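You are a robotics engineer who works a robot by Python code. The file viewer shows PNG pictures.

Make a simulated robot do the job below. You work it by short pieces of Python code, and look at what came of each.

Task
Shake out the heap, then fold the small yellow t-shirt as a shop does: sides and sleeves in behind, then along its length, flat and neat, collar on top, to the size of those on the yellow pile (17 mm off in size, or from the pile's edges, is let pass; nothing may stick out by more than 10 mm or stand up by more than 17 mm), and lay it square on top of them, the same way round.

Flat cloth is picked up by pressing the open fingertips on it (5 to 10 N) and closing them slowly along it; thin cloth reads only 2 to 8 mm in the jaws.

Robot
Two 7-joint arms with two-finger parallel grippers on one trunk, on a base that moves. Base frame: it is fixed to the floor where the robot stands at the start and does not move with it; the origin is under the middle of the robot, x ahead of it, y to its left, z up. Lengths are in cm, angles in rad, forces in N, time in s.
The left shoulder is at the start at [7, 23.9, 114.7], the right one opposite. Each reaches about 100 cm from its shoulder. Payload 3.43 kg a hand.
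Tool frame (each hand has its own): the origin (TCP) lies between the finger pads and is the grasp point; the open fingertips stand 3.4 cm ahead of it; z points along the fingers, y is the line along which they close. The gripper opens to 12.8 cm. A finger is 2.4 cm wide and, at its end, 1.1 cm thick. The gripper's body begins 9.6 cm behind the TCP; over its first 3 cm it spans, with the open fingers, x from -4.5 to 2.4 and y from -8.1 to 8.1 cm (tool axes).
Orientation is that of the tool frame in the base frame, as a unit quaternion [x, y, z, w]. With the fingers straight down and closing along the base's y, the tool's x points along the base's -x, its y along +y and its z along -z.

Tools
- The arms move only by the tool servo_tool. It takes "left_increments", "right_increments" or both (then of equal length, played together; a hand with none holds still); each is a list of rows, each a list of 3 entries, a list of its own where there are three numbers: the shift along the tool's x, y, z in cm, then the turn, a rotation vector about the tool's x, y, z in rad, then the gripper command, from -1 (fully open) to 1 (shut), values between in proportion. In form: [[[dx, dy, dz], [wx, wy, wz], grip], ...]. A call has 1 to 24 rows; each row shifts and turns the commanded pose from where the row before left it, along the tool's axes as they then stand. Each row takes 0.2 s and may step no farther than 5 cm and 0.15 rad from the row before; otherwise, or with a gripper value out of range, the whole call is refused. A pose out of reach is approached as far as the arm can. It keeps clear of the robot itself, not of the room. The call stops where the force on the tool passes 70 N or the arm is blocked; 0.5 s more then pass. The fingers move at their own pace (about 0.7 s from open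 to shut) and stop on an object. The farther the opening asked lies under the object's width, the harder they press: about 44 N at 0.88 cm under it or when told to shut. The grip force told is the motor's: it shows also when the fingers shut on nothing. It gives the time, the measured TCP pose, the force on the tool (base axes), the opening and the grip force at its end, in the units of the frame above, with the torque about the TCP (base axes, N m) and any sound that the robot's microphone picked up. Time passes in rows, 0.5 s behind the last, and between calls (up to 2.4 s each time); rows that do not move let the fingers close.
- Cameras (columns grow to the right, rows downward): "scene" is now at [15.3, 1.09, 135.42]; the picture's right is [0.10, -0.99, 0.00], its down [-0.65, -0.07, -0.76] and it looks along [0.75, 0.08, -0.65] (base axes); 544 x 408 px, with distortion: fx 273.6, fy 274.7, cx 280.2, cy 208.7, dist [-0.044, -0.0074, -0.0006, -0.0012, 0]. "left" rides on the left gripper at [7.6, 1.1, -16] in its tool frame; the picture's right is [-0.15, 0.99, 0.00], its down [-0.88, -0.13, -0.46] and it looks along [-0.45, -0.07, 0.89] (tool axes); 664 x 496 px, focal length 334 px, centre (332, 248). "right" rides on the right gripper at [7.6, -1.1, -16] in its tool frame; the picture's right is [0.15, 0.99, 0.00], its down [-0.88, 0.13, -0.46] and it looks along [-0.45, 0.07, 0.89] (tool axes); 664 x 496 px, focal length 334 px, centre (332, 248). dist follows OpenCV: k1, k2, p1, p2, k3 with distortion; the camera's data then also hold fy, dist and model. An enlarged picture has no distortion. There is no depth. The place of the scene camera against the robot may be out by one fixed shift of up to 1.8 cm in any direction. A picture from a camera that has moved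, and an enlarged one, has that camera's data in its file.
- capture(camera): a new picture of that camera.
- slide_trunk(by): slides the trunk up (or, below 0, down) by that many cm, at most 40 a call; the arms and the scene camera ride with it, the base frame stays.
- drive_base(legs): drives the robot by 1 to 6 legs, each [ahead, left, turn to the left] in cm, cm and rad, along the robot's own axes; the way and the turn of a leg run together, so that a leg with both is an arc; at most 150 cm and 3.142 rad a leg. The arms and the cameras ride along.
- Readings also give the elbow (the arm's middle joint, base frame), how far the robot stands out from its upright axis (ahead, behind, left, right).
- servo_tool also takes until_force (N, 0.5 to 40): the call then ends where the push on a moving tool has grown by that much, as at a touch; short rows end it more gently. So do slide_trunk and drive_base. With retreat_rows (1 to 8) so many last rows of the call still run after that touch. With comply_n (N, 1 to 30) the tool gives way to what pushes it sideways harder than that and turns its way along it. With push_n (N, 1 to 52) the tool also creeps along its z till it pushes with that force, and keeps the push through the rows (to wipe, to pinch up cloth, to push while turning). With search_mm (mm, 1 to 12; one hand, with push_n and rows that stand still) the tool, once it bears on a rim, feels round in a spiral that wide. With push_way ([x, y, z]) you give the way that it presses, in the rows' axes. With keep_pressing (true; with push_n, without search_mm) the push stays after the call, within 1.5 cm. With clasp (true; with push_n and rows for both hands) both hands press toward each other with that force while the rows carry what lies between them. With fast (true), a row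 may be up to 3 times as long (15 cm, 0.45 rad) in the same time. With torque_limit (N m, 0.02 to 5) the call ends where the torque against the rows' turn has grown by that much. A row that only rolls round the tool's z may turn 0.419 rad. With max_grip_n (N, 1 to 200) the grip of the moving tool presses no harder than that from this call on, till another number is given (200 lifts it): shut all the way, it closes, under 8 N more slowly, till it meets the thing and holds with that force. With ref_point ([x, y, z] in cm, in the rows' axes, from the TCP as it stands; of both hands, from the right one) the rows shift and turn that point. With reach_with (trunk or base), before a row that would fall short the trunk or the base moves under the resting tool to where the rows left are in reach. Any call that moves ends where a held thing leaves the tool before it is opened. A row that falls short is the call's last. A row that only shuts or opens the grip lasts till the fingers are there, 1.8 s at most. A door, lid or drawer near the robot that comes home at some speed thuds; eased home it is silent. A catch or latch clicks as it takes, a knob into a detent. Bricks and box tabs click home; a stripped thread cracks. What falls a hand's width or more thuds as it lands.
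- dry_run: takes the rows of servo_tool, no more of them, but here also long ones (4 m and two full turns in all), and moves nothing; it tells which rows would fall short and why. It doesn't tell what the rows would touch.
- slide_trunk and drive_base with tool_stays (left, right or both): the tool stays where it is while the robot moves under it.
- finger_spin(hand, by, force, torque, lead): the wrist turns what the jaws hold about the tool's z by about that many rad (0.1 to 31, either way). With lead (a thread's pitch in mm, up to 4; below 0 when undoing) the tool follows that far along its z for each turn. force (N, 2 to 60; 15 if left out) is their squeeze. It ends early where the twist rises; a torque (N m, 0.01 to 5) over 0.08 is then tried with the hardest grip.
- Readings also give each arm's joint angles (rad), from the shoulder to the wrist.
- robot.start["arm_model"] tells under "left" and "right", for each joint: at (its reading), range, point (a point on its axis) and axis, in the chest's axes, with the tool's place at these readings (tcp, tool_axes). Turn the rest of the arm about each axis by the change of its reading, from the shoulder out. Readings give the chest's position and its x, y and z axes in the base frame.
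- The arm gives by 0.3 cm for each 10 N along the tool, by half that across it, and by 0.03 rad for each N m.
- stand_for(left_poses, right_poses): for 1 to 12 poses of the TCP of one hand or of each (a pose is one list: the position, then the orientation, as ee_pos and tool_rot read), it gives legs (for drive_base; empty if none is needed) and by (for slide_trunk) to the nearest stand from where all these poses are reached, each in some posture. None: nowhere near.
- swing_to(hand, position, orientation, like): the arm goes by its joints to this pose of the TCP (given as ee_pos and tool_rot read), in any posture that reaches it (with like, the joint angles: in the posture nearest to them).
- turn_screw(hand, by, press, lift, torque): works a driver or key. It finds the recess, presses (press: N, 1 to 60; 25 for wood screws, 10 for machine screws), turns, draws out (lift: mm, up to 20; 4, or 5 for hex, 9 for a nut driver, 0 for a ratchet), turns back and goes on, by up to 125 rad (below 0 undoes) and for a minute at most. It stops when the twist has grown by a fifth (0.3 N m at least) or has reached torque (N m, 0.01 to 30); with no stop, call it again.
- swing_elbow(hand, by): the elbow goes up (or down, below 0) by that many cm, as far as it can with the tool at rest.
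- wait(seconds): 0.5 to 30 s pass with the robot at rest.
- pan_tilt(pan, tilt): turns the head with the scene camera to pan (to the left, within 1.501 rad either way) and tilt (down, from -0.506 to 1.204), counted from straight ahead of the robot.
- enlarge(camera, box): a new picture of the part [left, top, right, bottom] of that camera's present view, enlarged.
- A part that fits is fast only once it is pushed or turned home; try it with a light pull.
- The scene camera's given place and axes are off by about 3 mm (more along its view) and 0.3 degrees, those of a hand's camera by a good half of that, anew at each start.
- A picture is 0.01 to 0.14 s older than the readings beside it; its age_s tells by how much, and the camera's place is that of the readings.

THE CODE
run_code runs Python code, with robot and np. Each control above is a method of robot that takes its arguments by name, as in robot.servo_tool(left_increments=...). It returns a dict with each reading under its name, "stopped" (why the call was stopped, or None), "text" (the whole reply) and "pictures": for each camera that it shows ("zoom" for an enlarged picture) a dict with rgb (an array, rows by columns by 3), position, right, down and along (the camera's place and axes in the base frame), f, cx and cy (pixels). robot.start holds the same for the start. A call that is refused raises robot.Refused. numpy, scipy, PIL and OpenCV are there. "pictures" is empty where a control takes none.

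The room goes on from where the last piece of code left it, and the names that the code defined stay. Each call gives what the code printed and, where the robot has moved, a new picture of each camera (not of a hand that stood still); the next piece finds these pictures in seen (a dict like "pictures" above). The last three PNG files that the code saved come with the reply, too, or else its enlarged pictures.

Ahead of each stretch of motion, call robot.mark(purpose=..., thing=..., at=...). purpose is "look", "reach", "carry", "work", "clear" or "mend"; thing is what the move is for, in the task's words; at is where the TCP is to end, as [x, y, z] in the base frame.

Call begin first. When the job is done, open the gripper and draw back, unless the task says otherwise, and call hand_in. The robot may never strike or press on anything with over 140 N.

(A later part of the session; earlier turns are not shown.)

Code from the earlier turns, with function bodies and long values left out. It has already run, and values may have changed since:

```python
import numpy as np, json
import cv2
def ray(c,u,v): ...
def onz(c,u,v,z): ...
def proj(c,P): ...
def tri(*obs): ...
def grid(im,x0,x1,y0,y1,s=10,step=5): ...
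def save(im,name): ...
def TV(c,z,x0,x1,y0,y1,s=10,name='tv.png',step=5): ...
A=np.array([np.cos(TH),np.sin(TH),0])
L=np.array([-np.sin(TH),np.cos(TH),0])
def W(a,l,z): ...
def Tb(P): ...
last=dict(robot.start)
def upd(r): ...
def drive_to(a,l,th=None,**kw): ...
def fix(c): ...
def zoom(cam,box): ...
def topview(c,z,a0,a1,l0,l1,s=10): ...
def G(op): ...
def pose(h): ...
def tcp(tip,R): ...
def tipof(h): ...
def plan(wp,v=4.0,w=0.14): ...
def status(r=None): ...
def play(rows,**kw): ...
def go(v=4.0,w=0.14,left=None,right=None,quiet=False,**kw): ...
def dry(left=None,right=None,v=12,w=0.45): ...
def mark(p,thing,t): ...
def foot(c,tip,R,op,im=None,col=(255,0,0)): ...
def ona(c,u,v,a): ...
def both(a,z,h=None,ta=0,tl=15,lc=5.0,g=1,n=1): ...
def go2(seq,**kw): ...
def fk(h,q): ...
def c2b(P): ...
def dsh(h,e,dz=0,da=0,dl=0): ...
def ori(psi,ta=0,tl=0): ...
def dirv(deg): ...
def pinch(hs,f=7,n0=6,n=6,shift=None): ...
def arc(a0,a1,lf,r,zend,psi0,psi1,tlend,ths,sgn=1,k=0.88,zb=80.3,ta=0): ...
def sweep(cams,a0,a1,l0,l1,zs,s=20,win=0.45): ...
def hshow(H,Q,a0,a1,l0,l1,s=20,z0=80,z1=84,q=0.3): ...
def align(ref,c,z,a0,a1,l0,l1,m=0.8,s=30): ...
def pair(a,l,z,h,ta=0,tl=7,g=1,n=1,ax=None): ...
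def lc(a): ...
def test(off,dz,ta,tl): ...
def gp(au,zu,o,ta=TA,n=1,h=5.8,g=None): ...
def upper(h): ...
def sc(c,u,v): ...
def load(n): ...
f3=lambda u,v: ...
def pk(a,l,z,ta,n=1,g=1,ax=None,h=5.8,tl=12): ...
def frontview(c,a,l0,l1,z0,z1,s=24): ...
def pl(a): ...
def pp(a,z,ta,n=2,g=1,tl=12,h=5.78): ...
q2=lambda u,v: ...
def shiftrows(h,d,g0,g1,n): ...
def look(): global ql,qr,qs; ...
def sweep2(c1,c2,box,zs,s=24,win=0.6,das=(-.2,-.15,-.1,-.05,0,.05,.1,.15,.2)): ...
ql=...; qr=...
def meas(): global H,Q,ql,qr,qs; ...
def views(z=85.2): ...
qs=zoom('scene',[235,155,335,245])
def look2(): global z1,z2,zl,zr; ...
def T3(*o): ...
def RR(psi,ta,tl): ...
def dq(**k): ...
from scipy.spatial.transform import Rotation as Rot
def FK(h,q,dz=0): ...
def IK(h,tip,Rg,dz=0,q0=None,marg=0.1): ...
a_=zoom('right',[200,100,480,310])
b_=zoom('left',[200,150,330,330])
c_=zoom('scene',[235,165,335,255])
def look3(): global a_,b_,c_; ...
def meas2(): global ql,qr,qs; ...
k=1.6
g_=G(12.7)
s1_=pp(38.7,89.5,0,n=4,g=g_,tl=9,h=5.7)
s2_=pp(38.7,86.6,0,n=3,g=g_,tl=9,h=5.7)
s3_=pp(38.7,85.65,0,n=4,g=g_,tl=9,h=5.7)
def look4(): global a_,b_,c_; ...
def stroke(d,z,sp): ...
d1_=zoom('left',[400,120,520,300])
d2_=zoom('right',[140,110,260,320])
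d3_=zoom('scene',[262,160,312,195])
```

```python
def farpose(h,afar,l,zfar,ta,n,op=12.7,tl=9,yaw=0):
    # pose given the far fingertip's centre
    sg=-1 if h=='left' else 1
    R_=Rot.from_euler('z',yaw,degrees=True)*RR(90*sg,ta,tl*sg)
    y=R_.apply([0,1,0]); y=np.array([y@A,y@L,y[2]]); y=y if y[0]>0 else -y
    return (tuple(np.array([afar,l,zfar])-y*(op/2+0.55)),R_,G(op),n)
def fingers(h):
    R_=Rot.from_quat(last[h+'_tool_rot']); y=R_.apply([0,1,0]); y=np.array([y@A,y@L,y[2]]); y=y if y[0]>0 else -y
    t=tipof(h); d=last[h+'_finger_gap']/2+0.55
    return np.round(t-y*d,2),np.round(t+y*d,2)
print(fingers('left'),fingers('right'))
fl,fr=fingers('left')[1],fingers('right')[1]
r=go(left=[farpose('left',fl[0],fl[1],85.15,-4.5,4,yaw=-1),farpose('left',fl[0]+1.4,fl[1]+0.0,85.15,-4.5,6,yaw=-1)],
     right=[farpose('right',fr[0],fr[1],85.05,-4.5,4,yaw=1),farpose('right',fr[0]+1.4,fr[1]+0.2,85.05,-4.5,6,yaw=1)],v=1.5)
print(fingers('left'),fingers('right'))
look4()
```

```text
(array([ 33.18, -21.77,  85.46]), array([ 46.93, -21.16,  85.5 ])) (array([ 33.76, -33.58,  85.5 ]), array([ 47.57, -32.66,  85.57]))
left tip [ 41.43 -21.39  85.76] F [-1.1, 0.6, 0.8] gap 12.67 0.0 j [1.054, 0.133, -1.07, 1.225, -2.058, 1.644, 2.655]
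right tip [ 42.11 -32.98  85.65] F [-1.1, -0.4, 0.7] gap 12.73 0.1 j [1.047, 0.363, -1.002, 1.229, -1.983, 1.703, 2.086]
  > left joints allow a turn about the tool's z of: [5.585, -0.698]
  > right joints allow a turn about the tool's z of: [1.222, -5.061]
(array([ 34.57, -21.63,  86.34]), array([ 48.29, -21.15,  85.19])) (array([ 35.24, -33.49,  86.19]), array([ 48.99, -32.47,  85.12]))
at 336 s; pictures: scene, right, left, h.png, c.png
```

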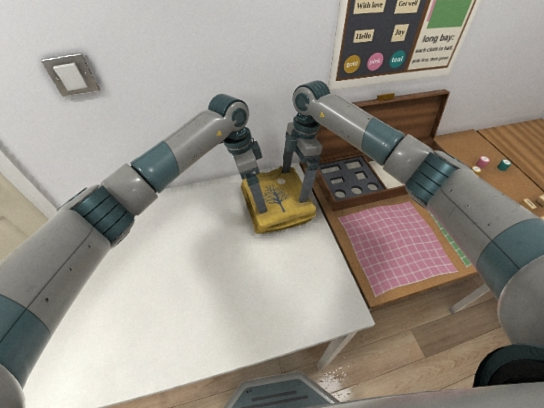

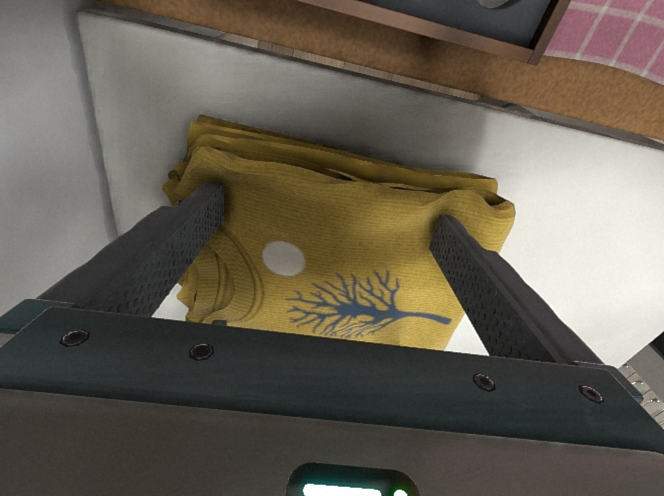

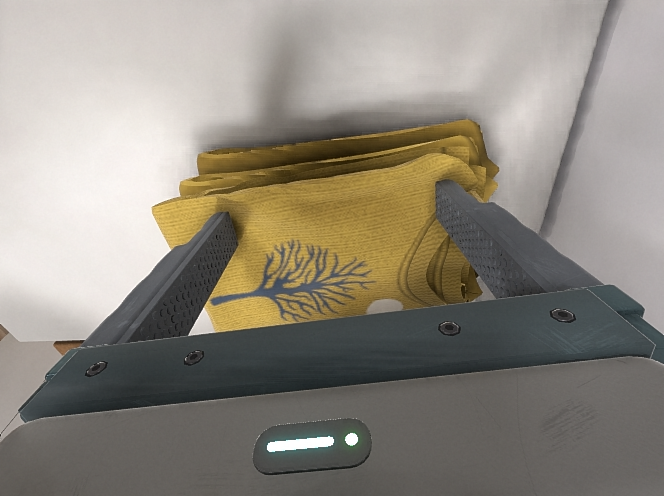

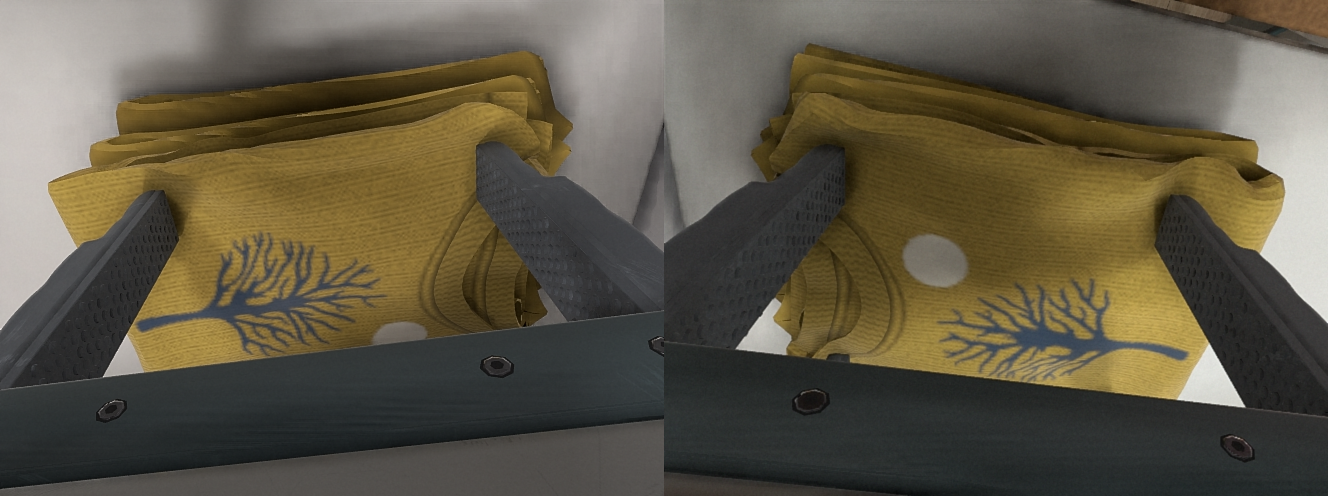

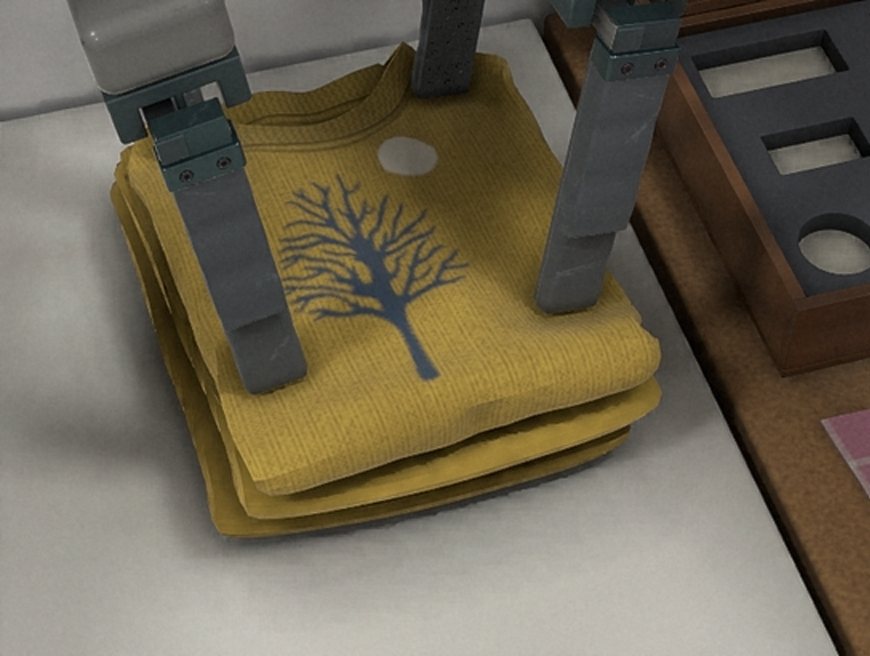

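```python
print('pile L near',T3((a_,90,150),(c_,248/k,516/k)),'pile R near',T3((b_,1258-664,146),(c_,660/k,408/k)))
print('L corner',T3((a_,48,185),(c_,259/k,490/k)))
print('R corner',T3((b_,1284-664,185),(c_,660/k,360/k)))
print('trunk end',T3((b_,1187-664,355),(c_,429/k,377/k),(a_,138,326)))
print('logo',T3((b_,935-664,260),(c_,407/k,156/k)))
print('R sh corner',T3((b_,808-664,94),(c_,505/k,58/k)))
d1_=zoom('left',[400,120,520,320]); d2_=zoom('right',[140,110,260,330]); d3_=zoom('scene',[240,155,312,200])
save(np.hstack([d1_['rgb'],d2_['rgb']]),'d.png'); save(cv2.resize(d3_['rgb'],None,fx=1.6,fy=1.6,interpolation=cv2.INTER_CUBIC),'d3.png')
```

```text
pile L near (array([ 30.91, -19.69,  83.16]), [0.1, 0.1]) pile R near (array([ 31.35, -36.38,  83.4 ]), [0.07, 0.07])
L corner (array([ 30.13, -20.03,  85.81]), [0.02, 0.02])
R corner (array([ 31.51, -36.09,  86.4 ]), [0.09, 0.09])
trunk end (array([ 32.23, -27.05,  87.49]), [0.17, 0.09, 0.19])
logo (array([ 44.67, -29.71,  86.3 ]), [0.08, 0.08])
R sh corner (array([ 50.06, -35.72,  85.46]), [0.1, 0.1])
at 339 s; pictures: d.png, d3.png
```

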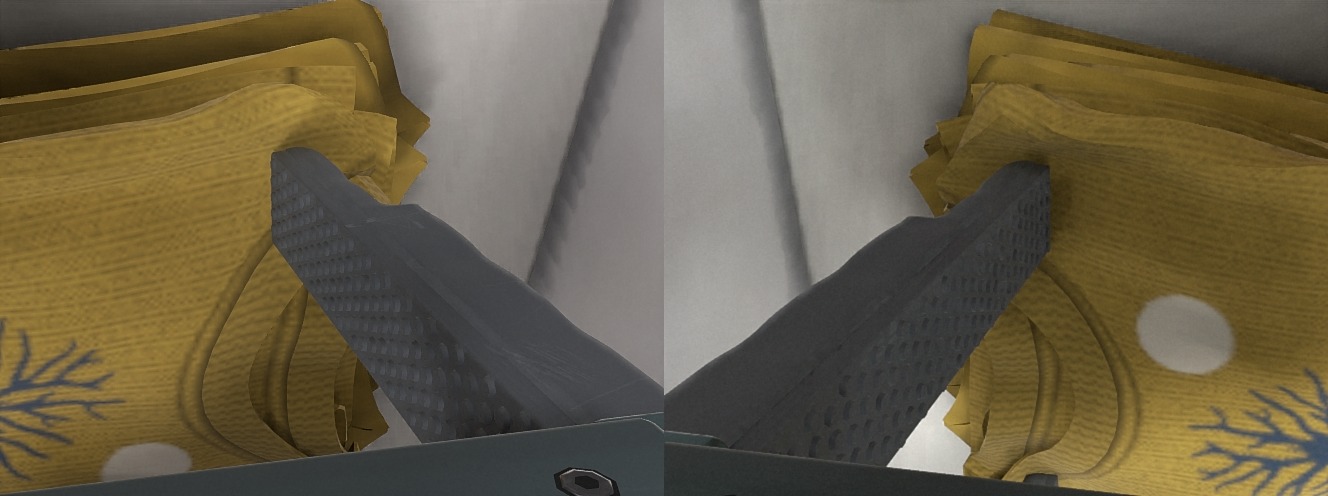

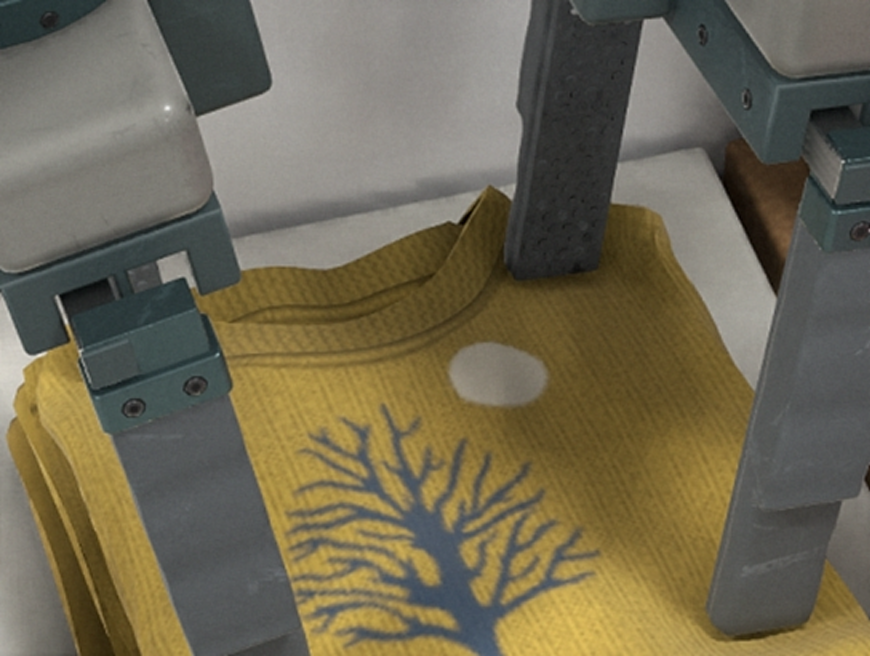

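```python
mark('reach','small yellow t-shirt',(47.3,-27,93.5))
tl_,tr_=tipof('left'),tipof('right')
RL3,RR3=RR(-90,3,-7),RR(90,3,7)
r=go(left=[((tl_[0],tl_[1],88.8),Rot.from_quat(last['left_tool_rot']),G(12.7),4),((46.6,-19.8,90.5),RL3,G(8.5),5)],
     right=[((tr_[0],tr_[1],88.8),Rot.from_quat(last['right_tool_rot']),G(12.7),4),((47.2,-34.2,90.5),RR3,G(8.5),5)],v=2.5)
a_=zoom('left',[250,130,470,340]); b_=zoom('right',[194,130,414,340]); c_=zoom('scene',[235,160,335,250])
save(np.hstack([a_['rgb'],b_['rgb']]),'h.png'); save(cv2.resize(c_['rgb'],None,fx=1.6,fy=1.6,interpolation=cv2.INTER_CUBIC),'c.png')
```

```text
left tip [ 46.67 -19.79  90.42] F [-0.8, 0.0, -0.2] gap 8.48 0.0 j [1.141, 0.15, -1.082, 1.227, -2.117, 1.644, 2.653]
right tip [ 47.32 -34.19  90.39] F [0.3, -0.4, -0.5] gap 8.51 0.1 j [1.133, 0.356, -0.998, 1.196, -2.026, 1.662, 2.063]
  > left joints allow a turn about the tool's z of: [5.76, -0.698]
  > right joints allow a turn about the tool's z of: [1.222, -5.061]
at 341 s; pictures: scene, right, left, h.png, c.png
```

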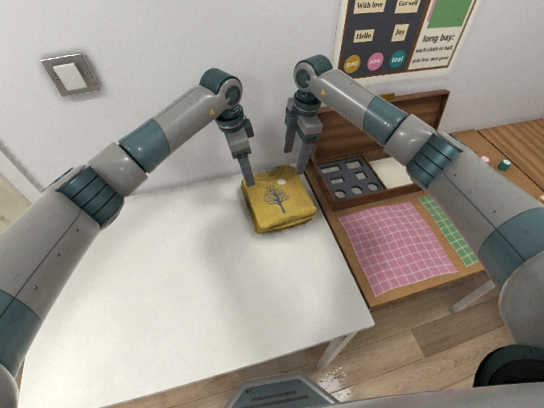

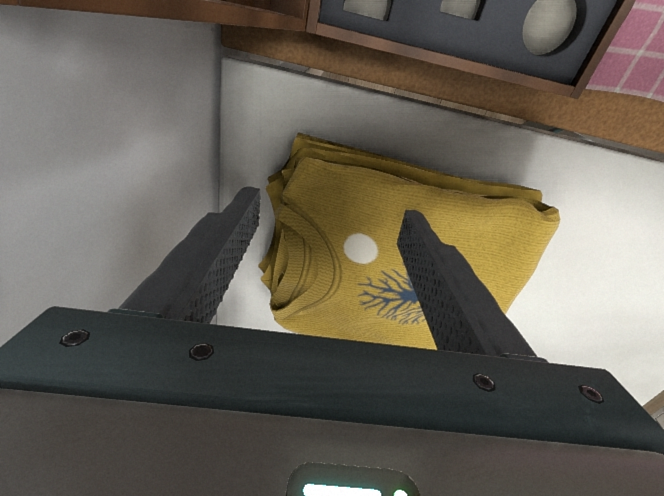

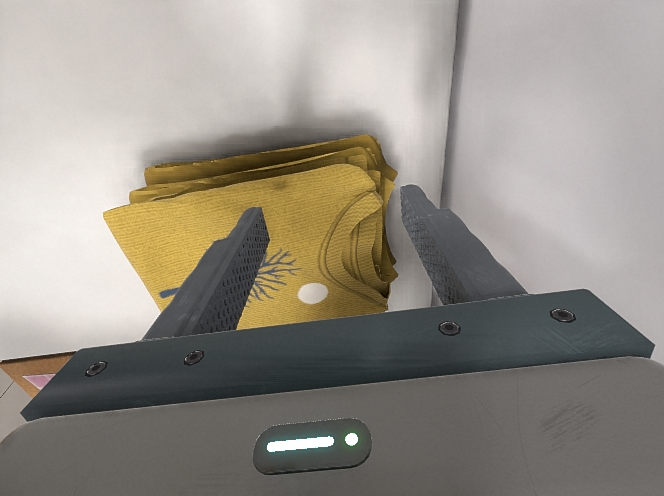

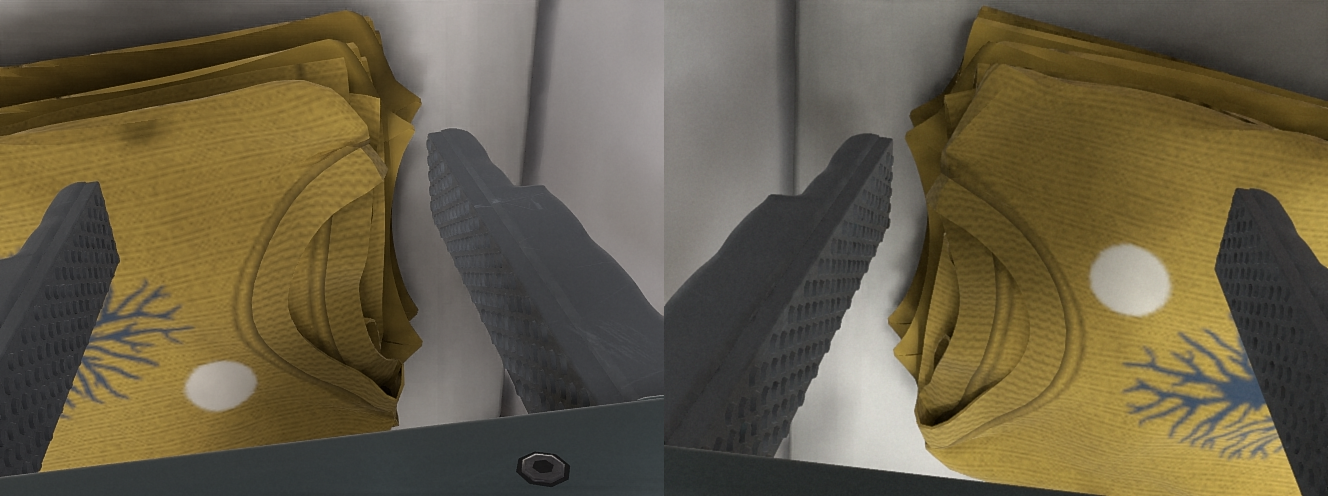

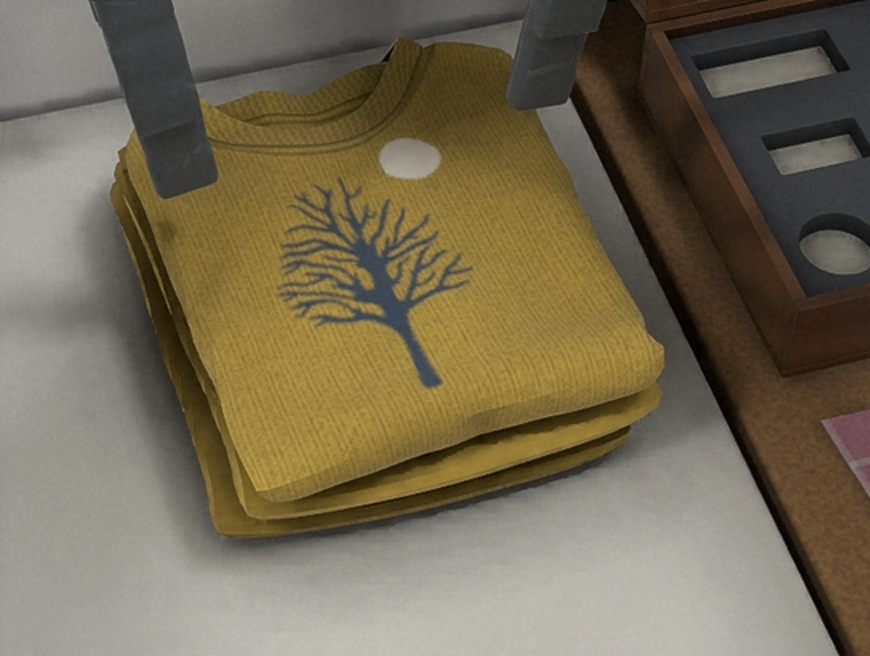

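```python
o=664
print('pile L tip',T3((a_,415,128),(b_,893-o,353)))
print('pile R tip',T3((a_,422,345),(b_,905-o,134)))
print('our L tip',T3((a_,388,172),(b_,924-o,424)))
print('our R tip',T3((a_,398,400),(b_,926-o,200),(c_,399/k,37/k)))
print('R seam/rib',T3((a_,397,420),(b_,942-o,165)))
print('L seam/rib',T3((a_,370,138),(b_,927-o,448)))
print('front seam',T3((a_,236,296),(b_,1083-o,330)))
print('logo',T3((a_,221,386),(b_,1130-o,280)))
print('hem L',Tb(onz(a_,346,58,84.7)),'flap L',Tb(onz(a_,380,98,84.9)),'hem R',Tb(onz(b_,945-o,97,84.9)), 'R sh',Tb(onz(b_,992-o,67,85.7)),'L sh',Tb(onz(a_,335,90,86.1)))
cl=zoom('left',[80,150,300,340]); cr=zoom('right',[380,150,600,340])
save(np.hstack([cl['rgb'],cr['rgb']]),'h.png')
t=topview(a_,85.8,42,56,-39,-15,s=26); t2=topview(b_,85.8,42,56,-39,-15,s=26)
save(np.hstack([grid(t,42,56,-39,-15,s=26,step=2),grid(t2,42,56,-39,-15,s=26,step=2)]),'tv.png')
```

```text
pile L tip (array([ 52.47, -21.52,  83.19]), [0.08, 0.08])
pile R tip (array([ 52.96, -31.55,  83.04]), [0.08, 0.08])
our L tip (array([ 50.59, -21.3 ,  86.69]), [0.13, 0.13])
our R tip (array([ 51.3 , -31.21,  86.6 ]), [0.21, 0.2, 0.05])
R seam/rib (array([ 51.14, -32.4 ,  86.39]), [0.04, 0.04])
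L seam/rib (array([ 50.18, -20.07,  86.72]), [0.01, 0.01])
front seam (array([ 45.36, -26.34,  85.29]), [0.06, 0.06])
logo (array([ 44.4 , -29.62,  86.33]), [0.04, 0.04])
hem L [ 49.81 -18.21  84.7 ] flap L [ 50.83 -19.57  84.9 ] hem R [ 51.56 -34.02  84.9 ] R sh [ 50.18 -35.62  85.7 ] L sh [ 49.24 -18.67  86.1 ]
at 341 s; pictures: h.png, tv.png
```

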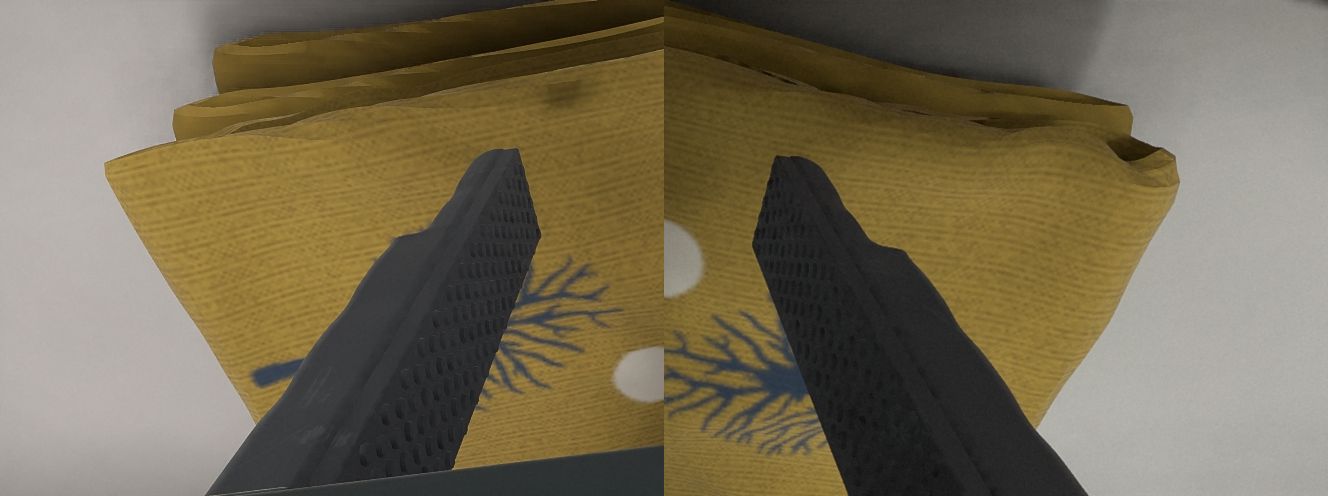

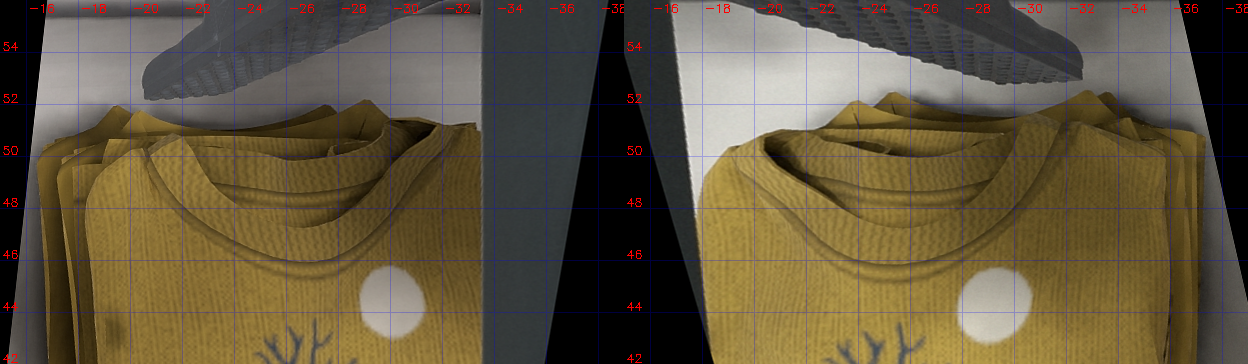

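```python
import dis
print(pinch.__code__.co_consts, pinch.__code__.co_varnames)
OP=3.4
mark('reach','small yellow t-shirt',(47.5,-27,89))
PL=(47.15,-20.0); PR=(47.9,-34.0)
r=go(left=[((PL[0],PL[1],87.6),RR(-90,1,-6),G(OP),5),((PL[0],PL[1],85.45),RR(-90,1,-6),G(OP),5)],
     right=[((PR[0],PR[1],87.6),RR(90,1,6),G(OP),5),((PR[0],PR[1],85.3),RR(90,1,6),G(OP),5)],v=2)
print(fingers('left'),fingers('right'))
def look5():
    global a_,b_,c_
    a_=zoom('left',[230,130,450,300]); b_=zoom('right',[214,130,434,300]); c_=zoom('scene',[235,160,335,250])
    save(np.hstack([a_['rgb'],b_['rgb']]),'h.png'); save(cv2.resize(c_['rgb'],None,fx=1.6,fy=1.6,interpolation=cv2.INTER_CUBIC),'c.png')
look5()
```

```text
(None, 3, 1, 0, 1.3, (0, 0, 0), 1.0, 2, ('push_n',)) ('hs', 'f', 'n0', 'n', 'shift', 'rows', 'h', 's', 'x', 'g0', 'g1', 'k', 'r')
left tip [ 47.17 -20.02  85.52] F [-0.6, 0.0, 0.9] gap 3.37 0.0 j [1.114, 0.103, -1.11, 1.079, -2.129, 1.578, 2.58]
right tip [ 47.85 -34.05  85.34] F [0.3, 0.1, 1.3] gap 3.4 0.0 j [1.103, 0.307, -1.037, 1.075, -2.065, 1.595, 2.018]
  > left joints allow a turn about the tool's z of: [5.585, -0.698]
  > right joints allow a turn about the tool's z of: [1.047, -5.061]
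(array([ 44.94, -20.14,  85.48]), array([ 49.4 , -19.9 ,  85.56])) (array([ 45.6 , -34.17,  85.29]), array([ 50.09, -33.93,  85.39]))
at 344 s; pictures: scene, right, left, h.png, c.png
```

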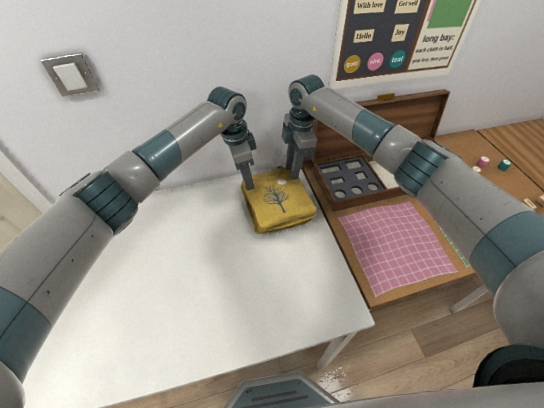

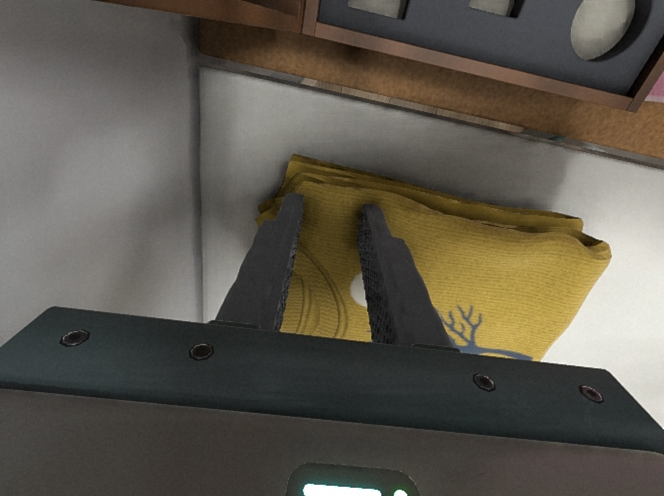

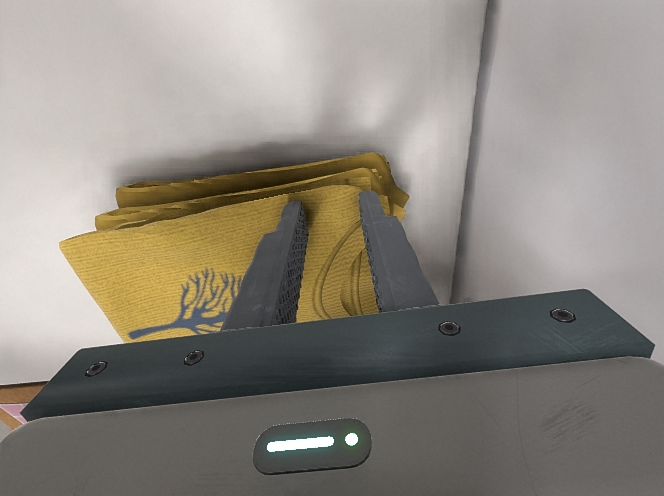

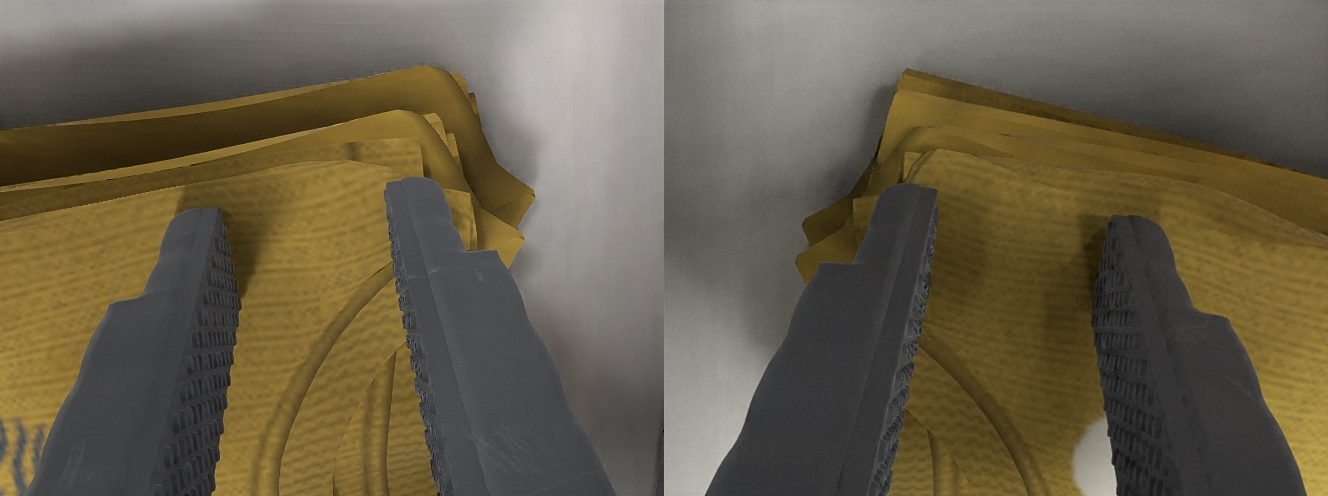

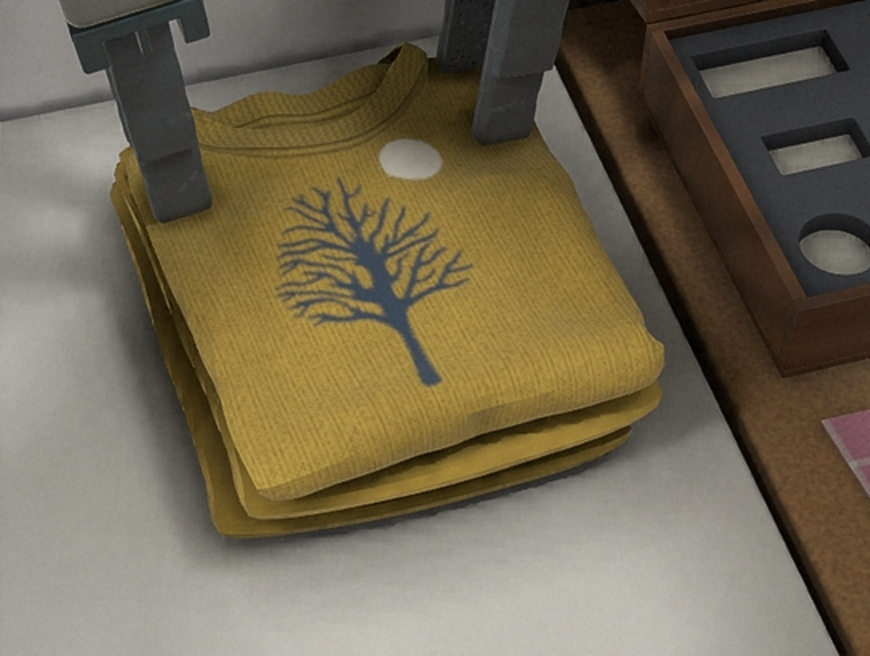

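```python
mark('work','small yellow t-shirt',(47.5,-27,88.6))
r=pinch(['left','right'],f=3.5,n0=4,n=5)
look5()
```

```text
left tip [ 47.13 -20.08  85.1 ] F [-0.9, 0.1, 3.6] gap 0.22 44.0 j [1.112, 0.096, -1.112, 1.058, -2.126, 1.571, 2.567]
right tip [ 47.86 -34.    85.06] F [-0.2, -0.3, 3.5] gap 0.22 44.0 j [1.103, 0.302, -1.04, 1.061, -2.065, 1.592, 2.018]
  > left joints allow a turn about the tool's z of: [5.585, -0.698]
  > right joints allow a turn about the tool's z of: [1.047, -5.061]
at 353 s; pictures: scene, right, left, h.png, c.png
```

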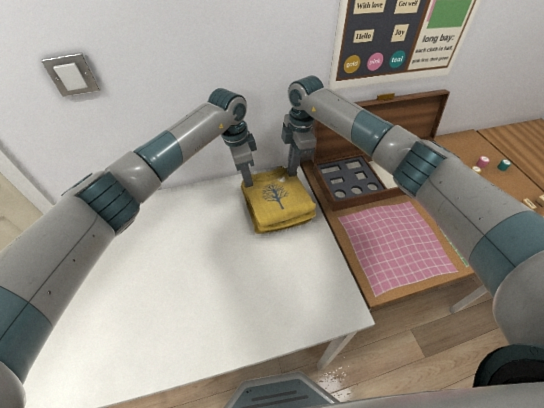

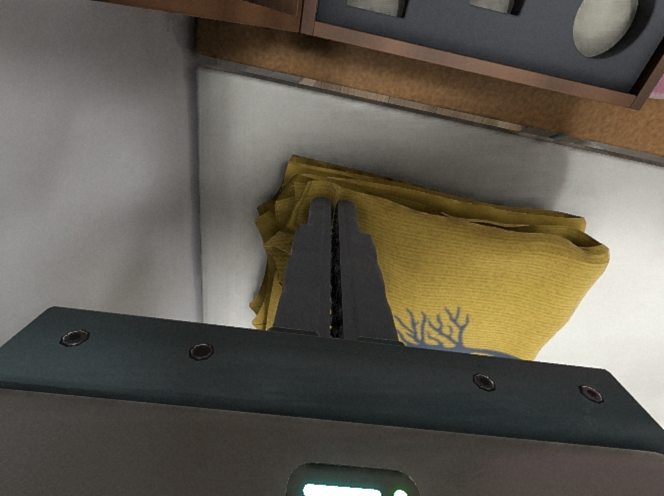

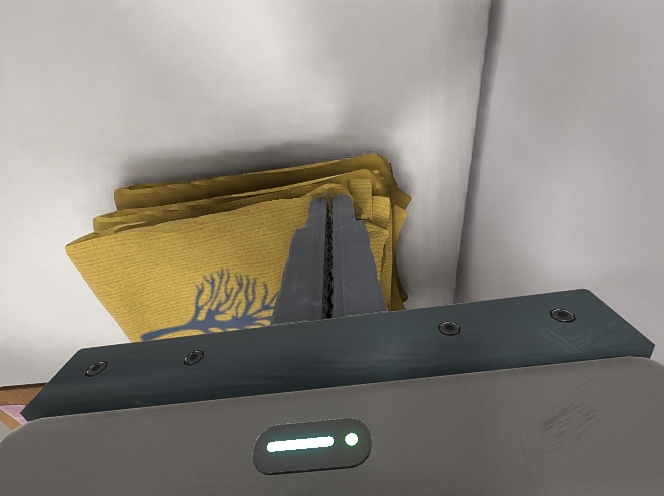

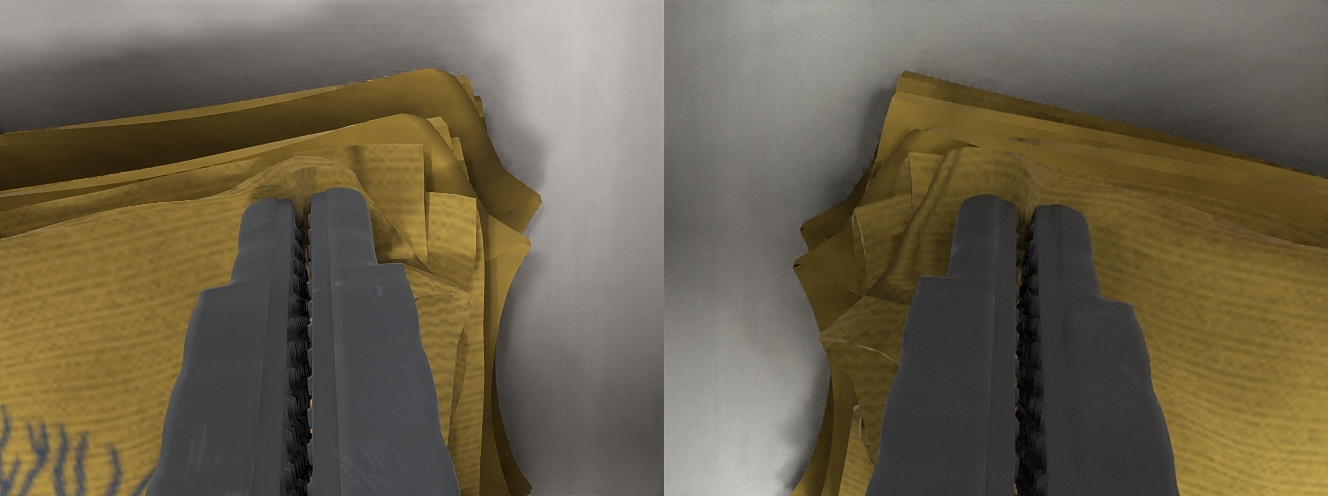

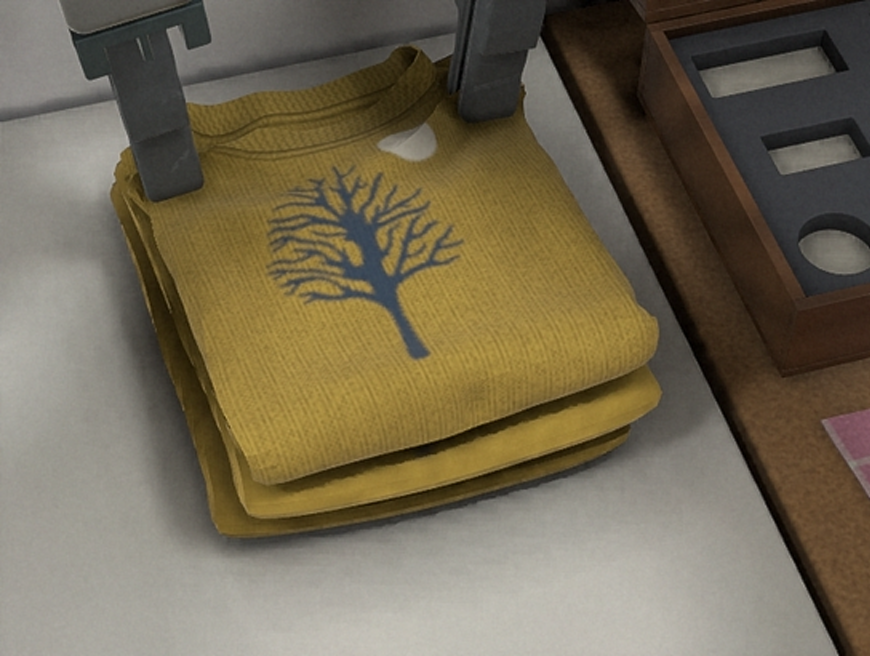

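```python
mark('work','small yellow t-shirt',(48.2,-27,90))
r=go(left=[((47.4,-20.1,86.9),RR(-90,3,-6),1,4),((48.25,-20.1,86.7),RR(-90,6,-6),1,4)],
     right=[((48.05,-33.9,86.9),RR(90,3,6),1,4),((48.75,-33.8,86.7),RR(90,6,6),1,4)],v=2)
look5()
cl=zoom('left',[20,150,260,330]); cr=zoom('right',[424,150,664,330])
save(np.hstack([cl['rgb'],cr['rgb']]),'n.png')
```

```text
left tip [ 48.28 -20.08  86.56] F [-1.5, 0.2, -0.3] gap 0.22 43.9 j [1.117, 0.126, -1.129, 1.154, -2.187, 1.553, 2.628]
right tip [ 48.78 -33.81  86.57] F [0.4, 0.5, 0.0] gap 0.22 43.9 j [1.098, 0.337, -1.031, 1.155, -2.087, 1.557, 2.049]
  > left joints allow a turn about the tool's z of: [5.76, -0.698]
  > right joints allow a turn about the tool's z of: [1.047, -5.061]
at 356 s; pictures: scene, right, left, h.png, c.png, n.png
```

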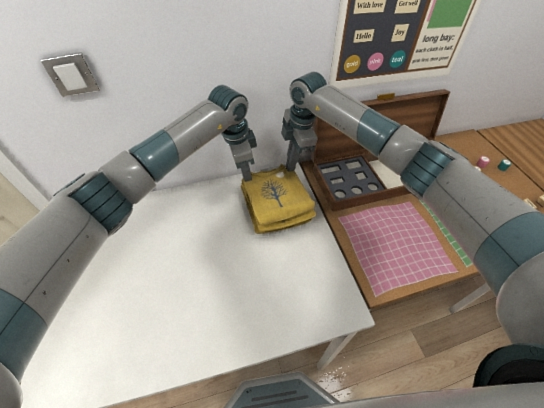

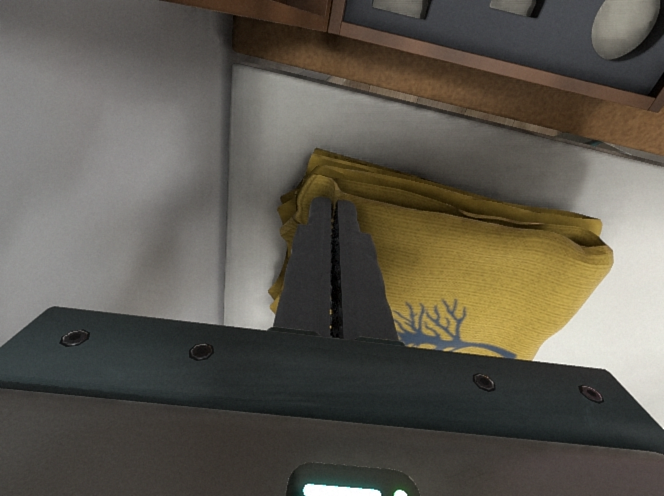

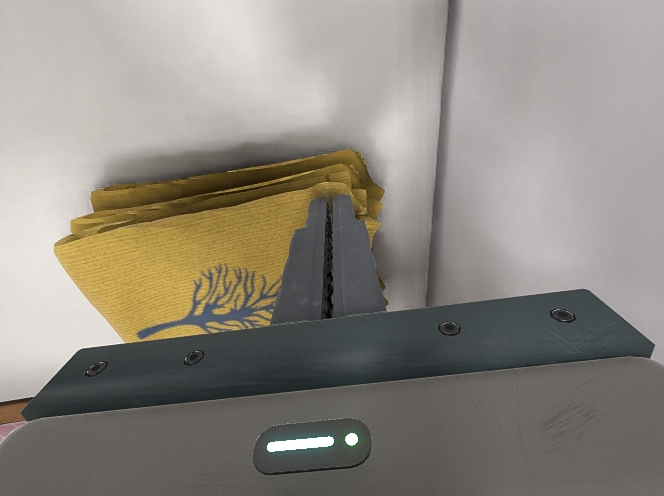

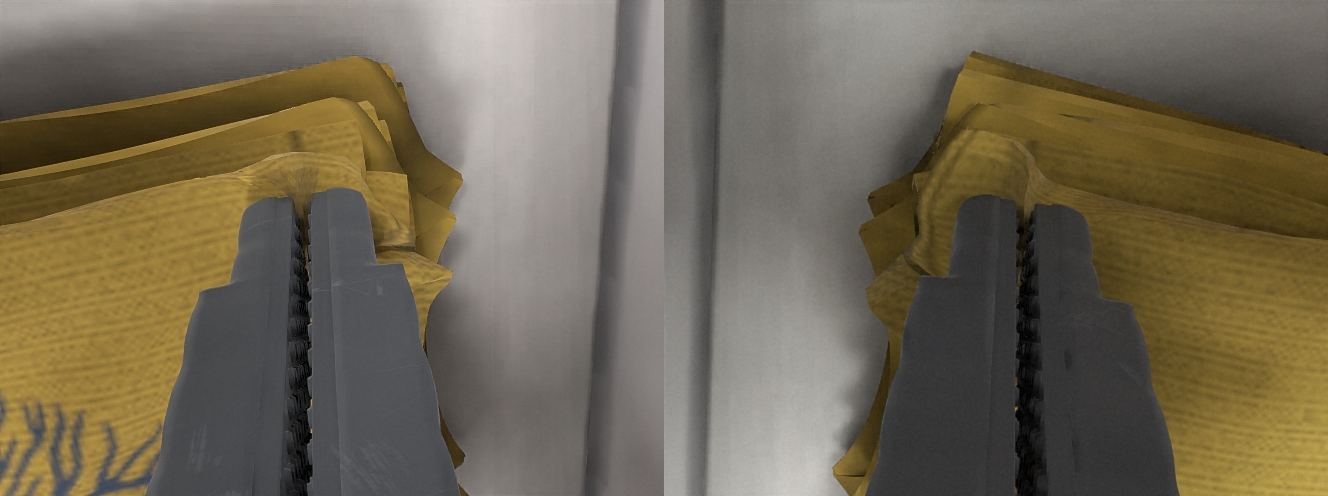

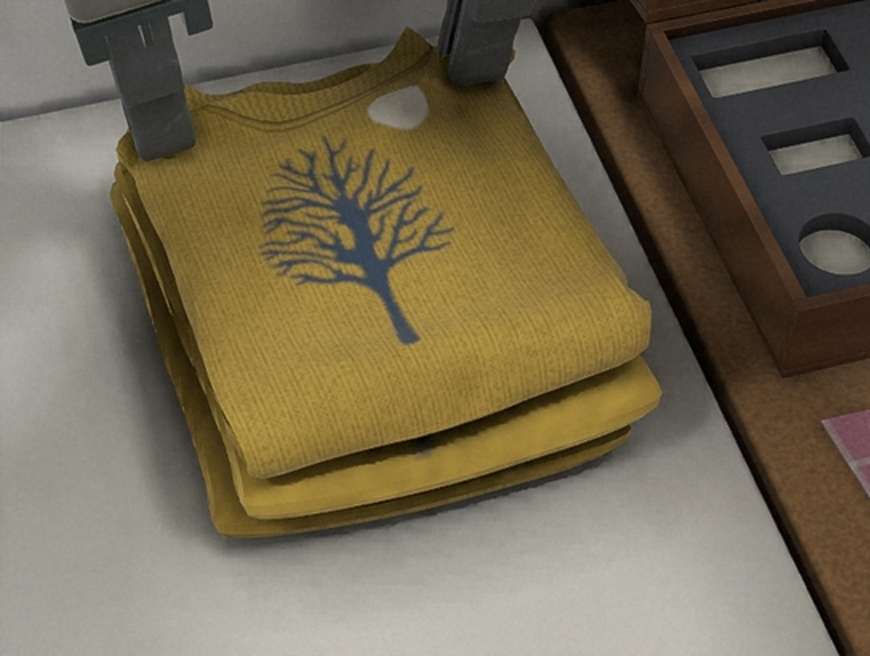

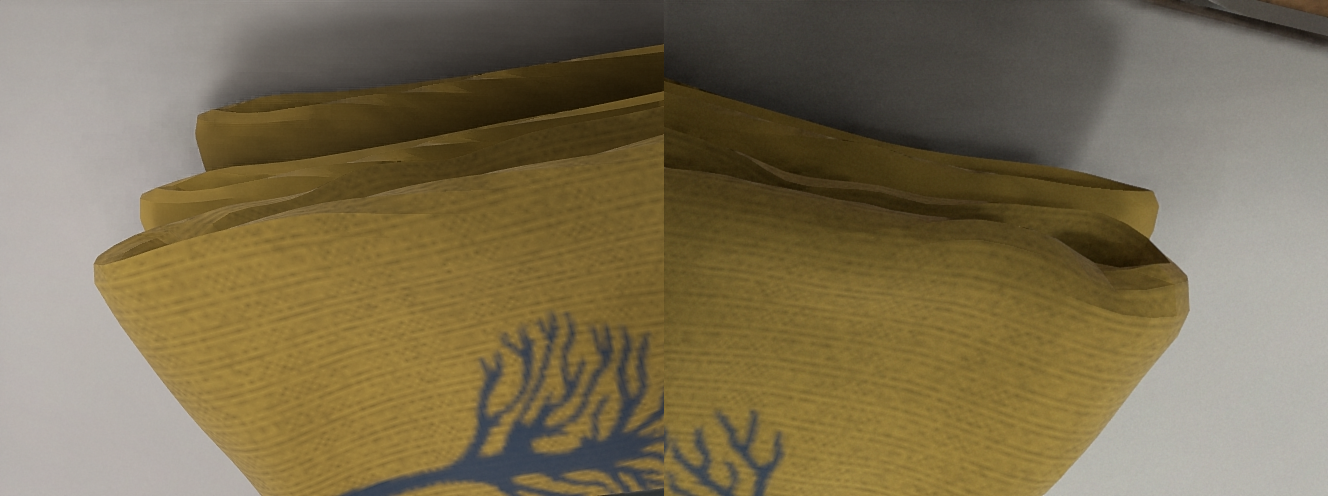

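```python
print('L corner',T3((cl,94,272),(c_,252/k,474/k)))
print('R corner',T3((cr,1189-o,295),(c_,650/k,318/k)))
print('R tip',T3((b_,868-o,295),(c_,407/k,27/k)))
print('L tip',Tb(onz(a_,453,275,86.8)))
print('pile',T3((cl,140,200),(c_,248/k,516/k)),T3((cr,1158-o,200),(c_,660/k,408/k)))
```

```text
L corner (array([ 31.08, -20.08,  85.67]), [0.14, 0.14])
R corner (array([ 32.73, -35.99,  87.57]), [0.09, 0.09])
R tip (array([ 51.94, -31.8 ,  86.53]), [0.02, 0.02])
L tip [ 51.43 -21.06  86.8 ]
pile (array([ 30.97, -19.68,  83.08]), [0.07, 0.07]) (array([ 31.31, -36.39,  83.46]), [0.03, 0.03])
at 356 s; pictures: none, as the robot has not moved
```

```python
mark('carry','small yellow t-shirt',(48,-27,88.7))
r=go(left=[((47.9,-20.05,85.3),RR(-90,5,-6),1,6)],right=[((48.1,-33.95,85.2),RR(90,5,6),1,6)],v=2)
mark('clear','small yellow t-shirt',(49.8,-27,88.8))
rows={'left':shiftrows('left',(1.7,0.1,0.05),G(0.4),G(3.7),6),'right':shiftrows('right',(1.7,0.1,0.05),G(0.4),G(3.7),6)}
r=play(rows); status()
look5()
```

```text
left tip [ 47.91 -20.07  85.36] F [0.2, -0.1, 1.2] gap 0.22 44.1 j [1.103, 0.12, -1.127, 1.133, -2.176, 1.541, 2.616]
right tip [ 48.14 -33.89  85.33] F [2.1, 0.8, 1.9] gap 0.22 43.8 j [1.077, 0.344, -1.033, 1.162, -2.089, 1.546, 2.051]
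  > left joints allow a turn about the tool's z of: [5.585, -0.698]
  > right joints allow a turn about the tool's z of: [1.047, -5.061]
left tip [ 49.51 -19.94  85.38] F [-1.8, 0.1, 1.4] gap 3.73 0.6 j [1.124, 0.099, -1.124, 1.045, -2.169, 1.518, 2.562]
right tip [ 49.7  -33.81  85.31] F [-0.6, -0.3, 1.7] gap 3.74 0.5 j [1.103, 0.305, -1.035, 1.063, -2.084, 1.529, 1.998]
at 360 s; pictures: scene, right, left, h.png, c.png
```

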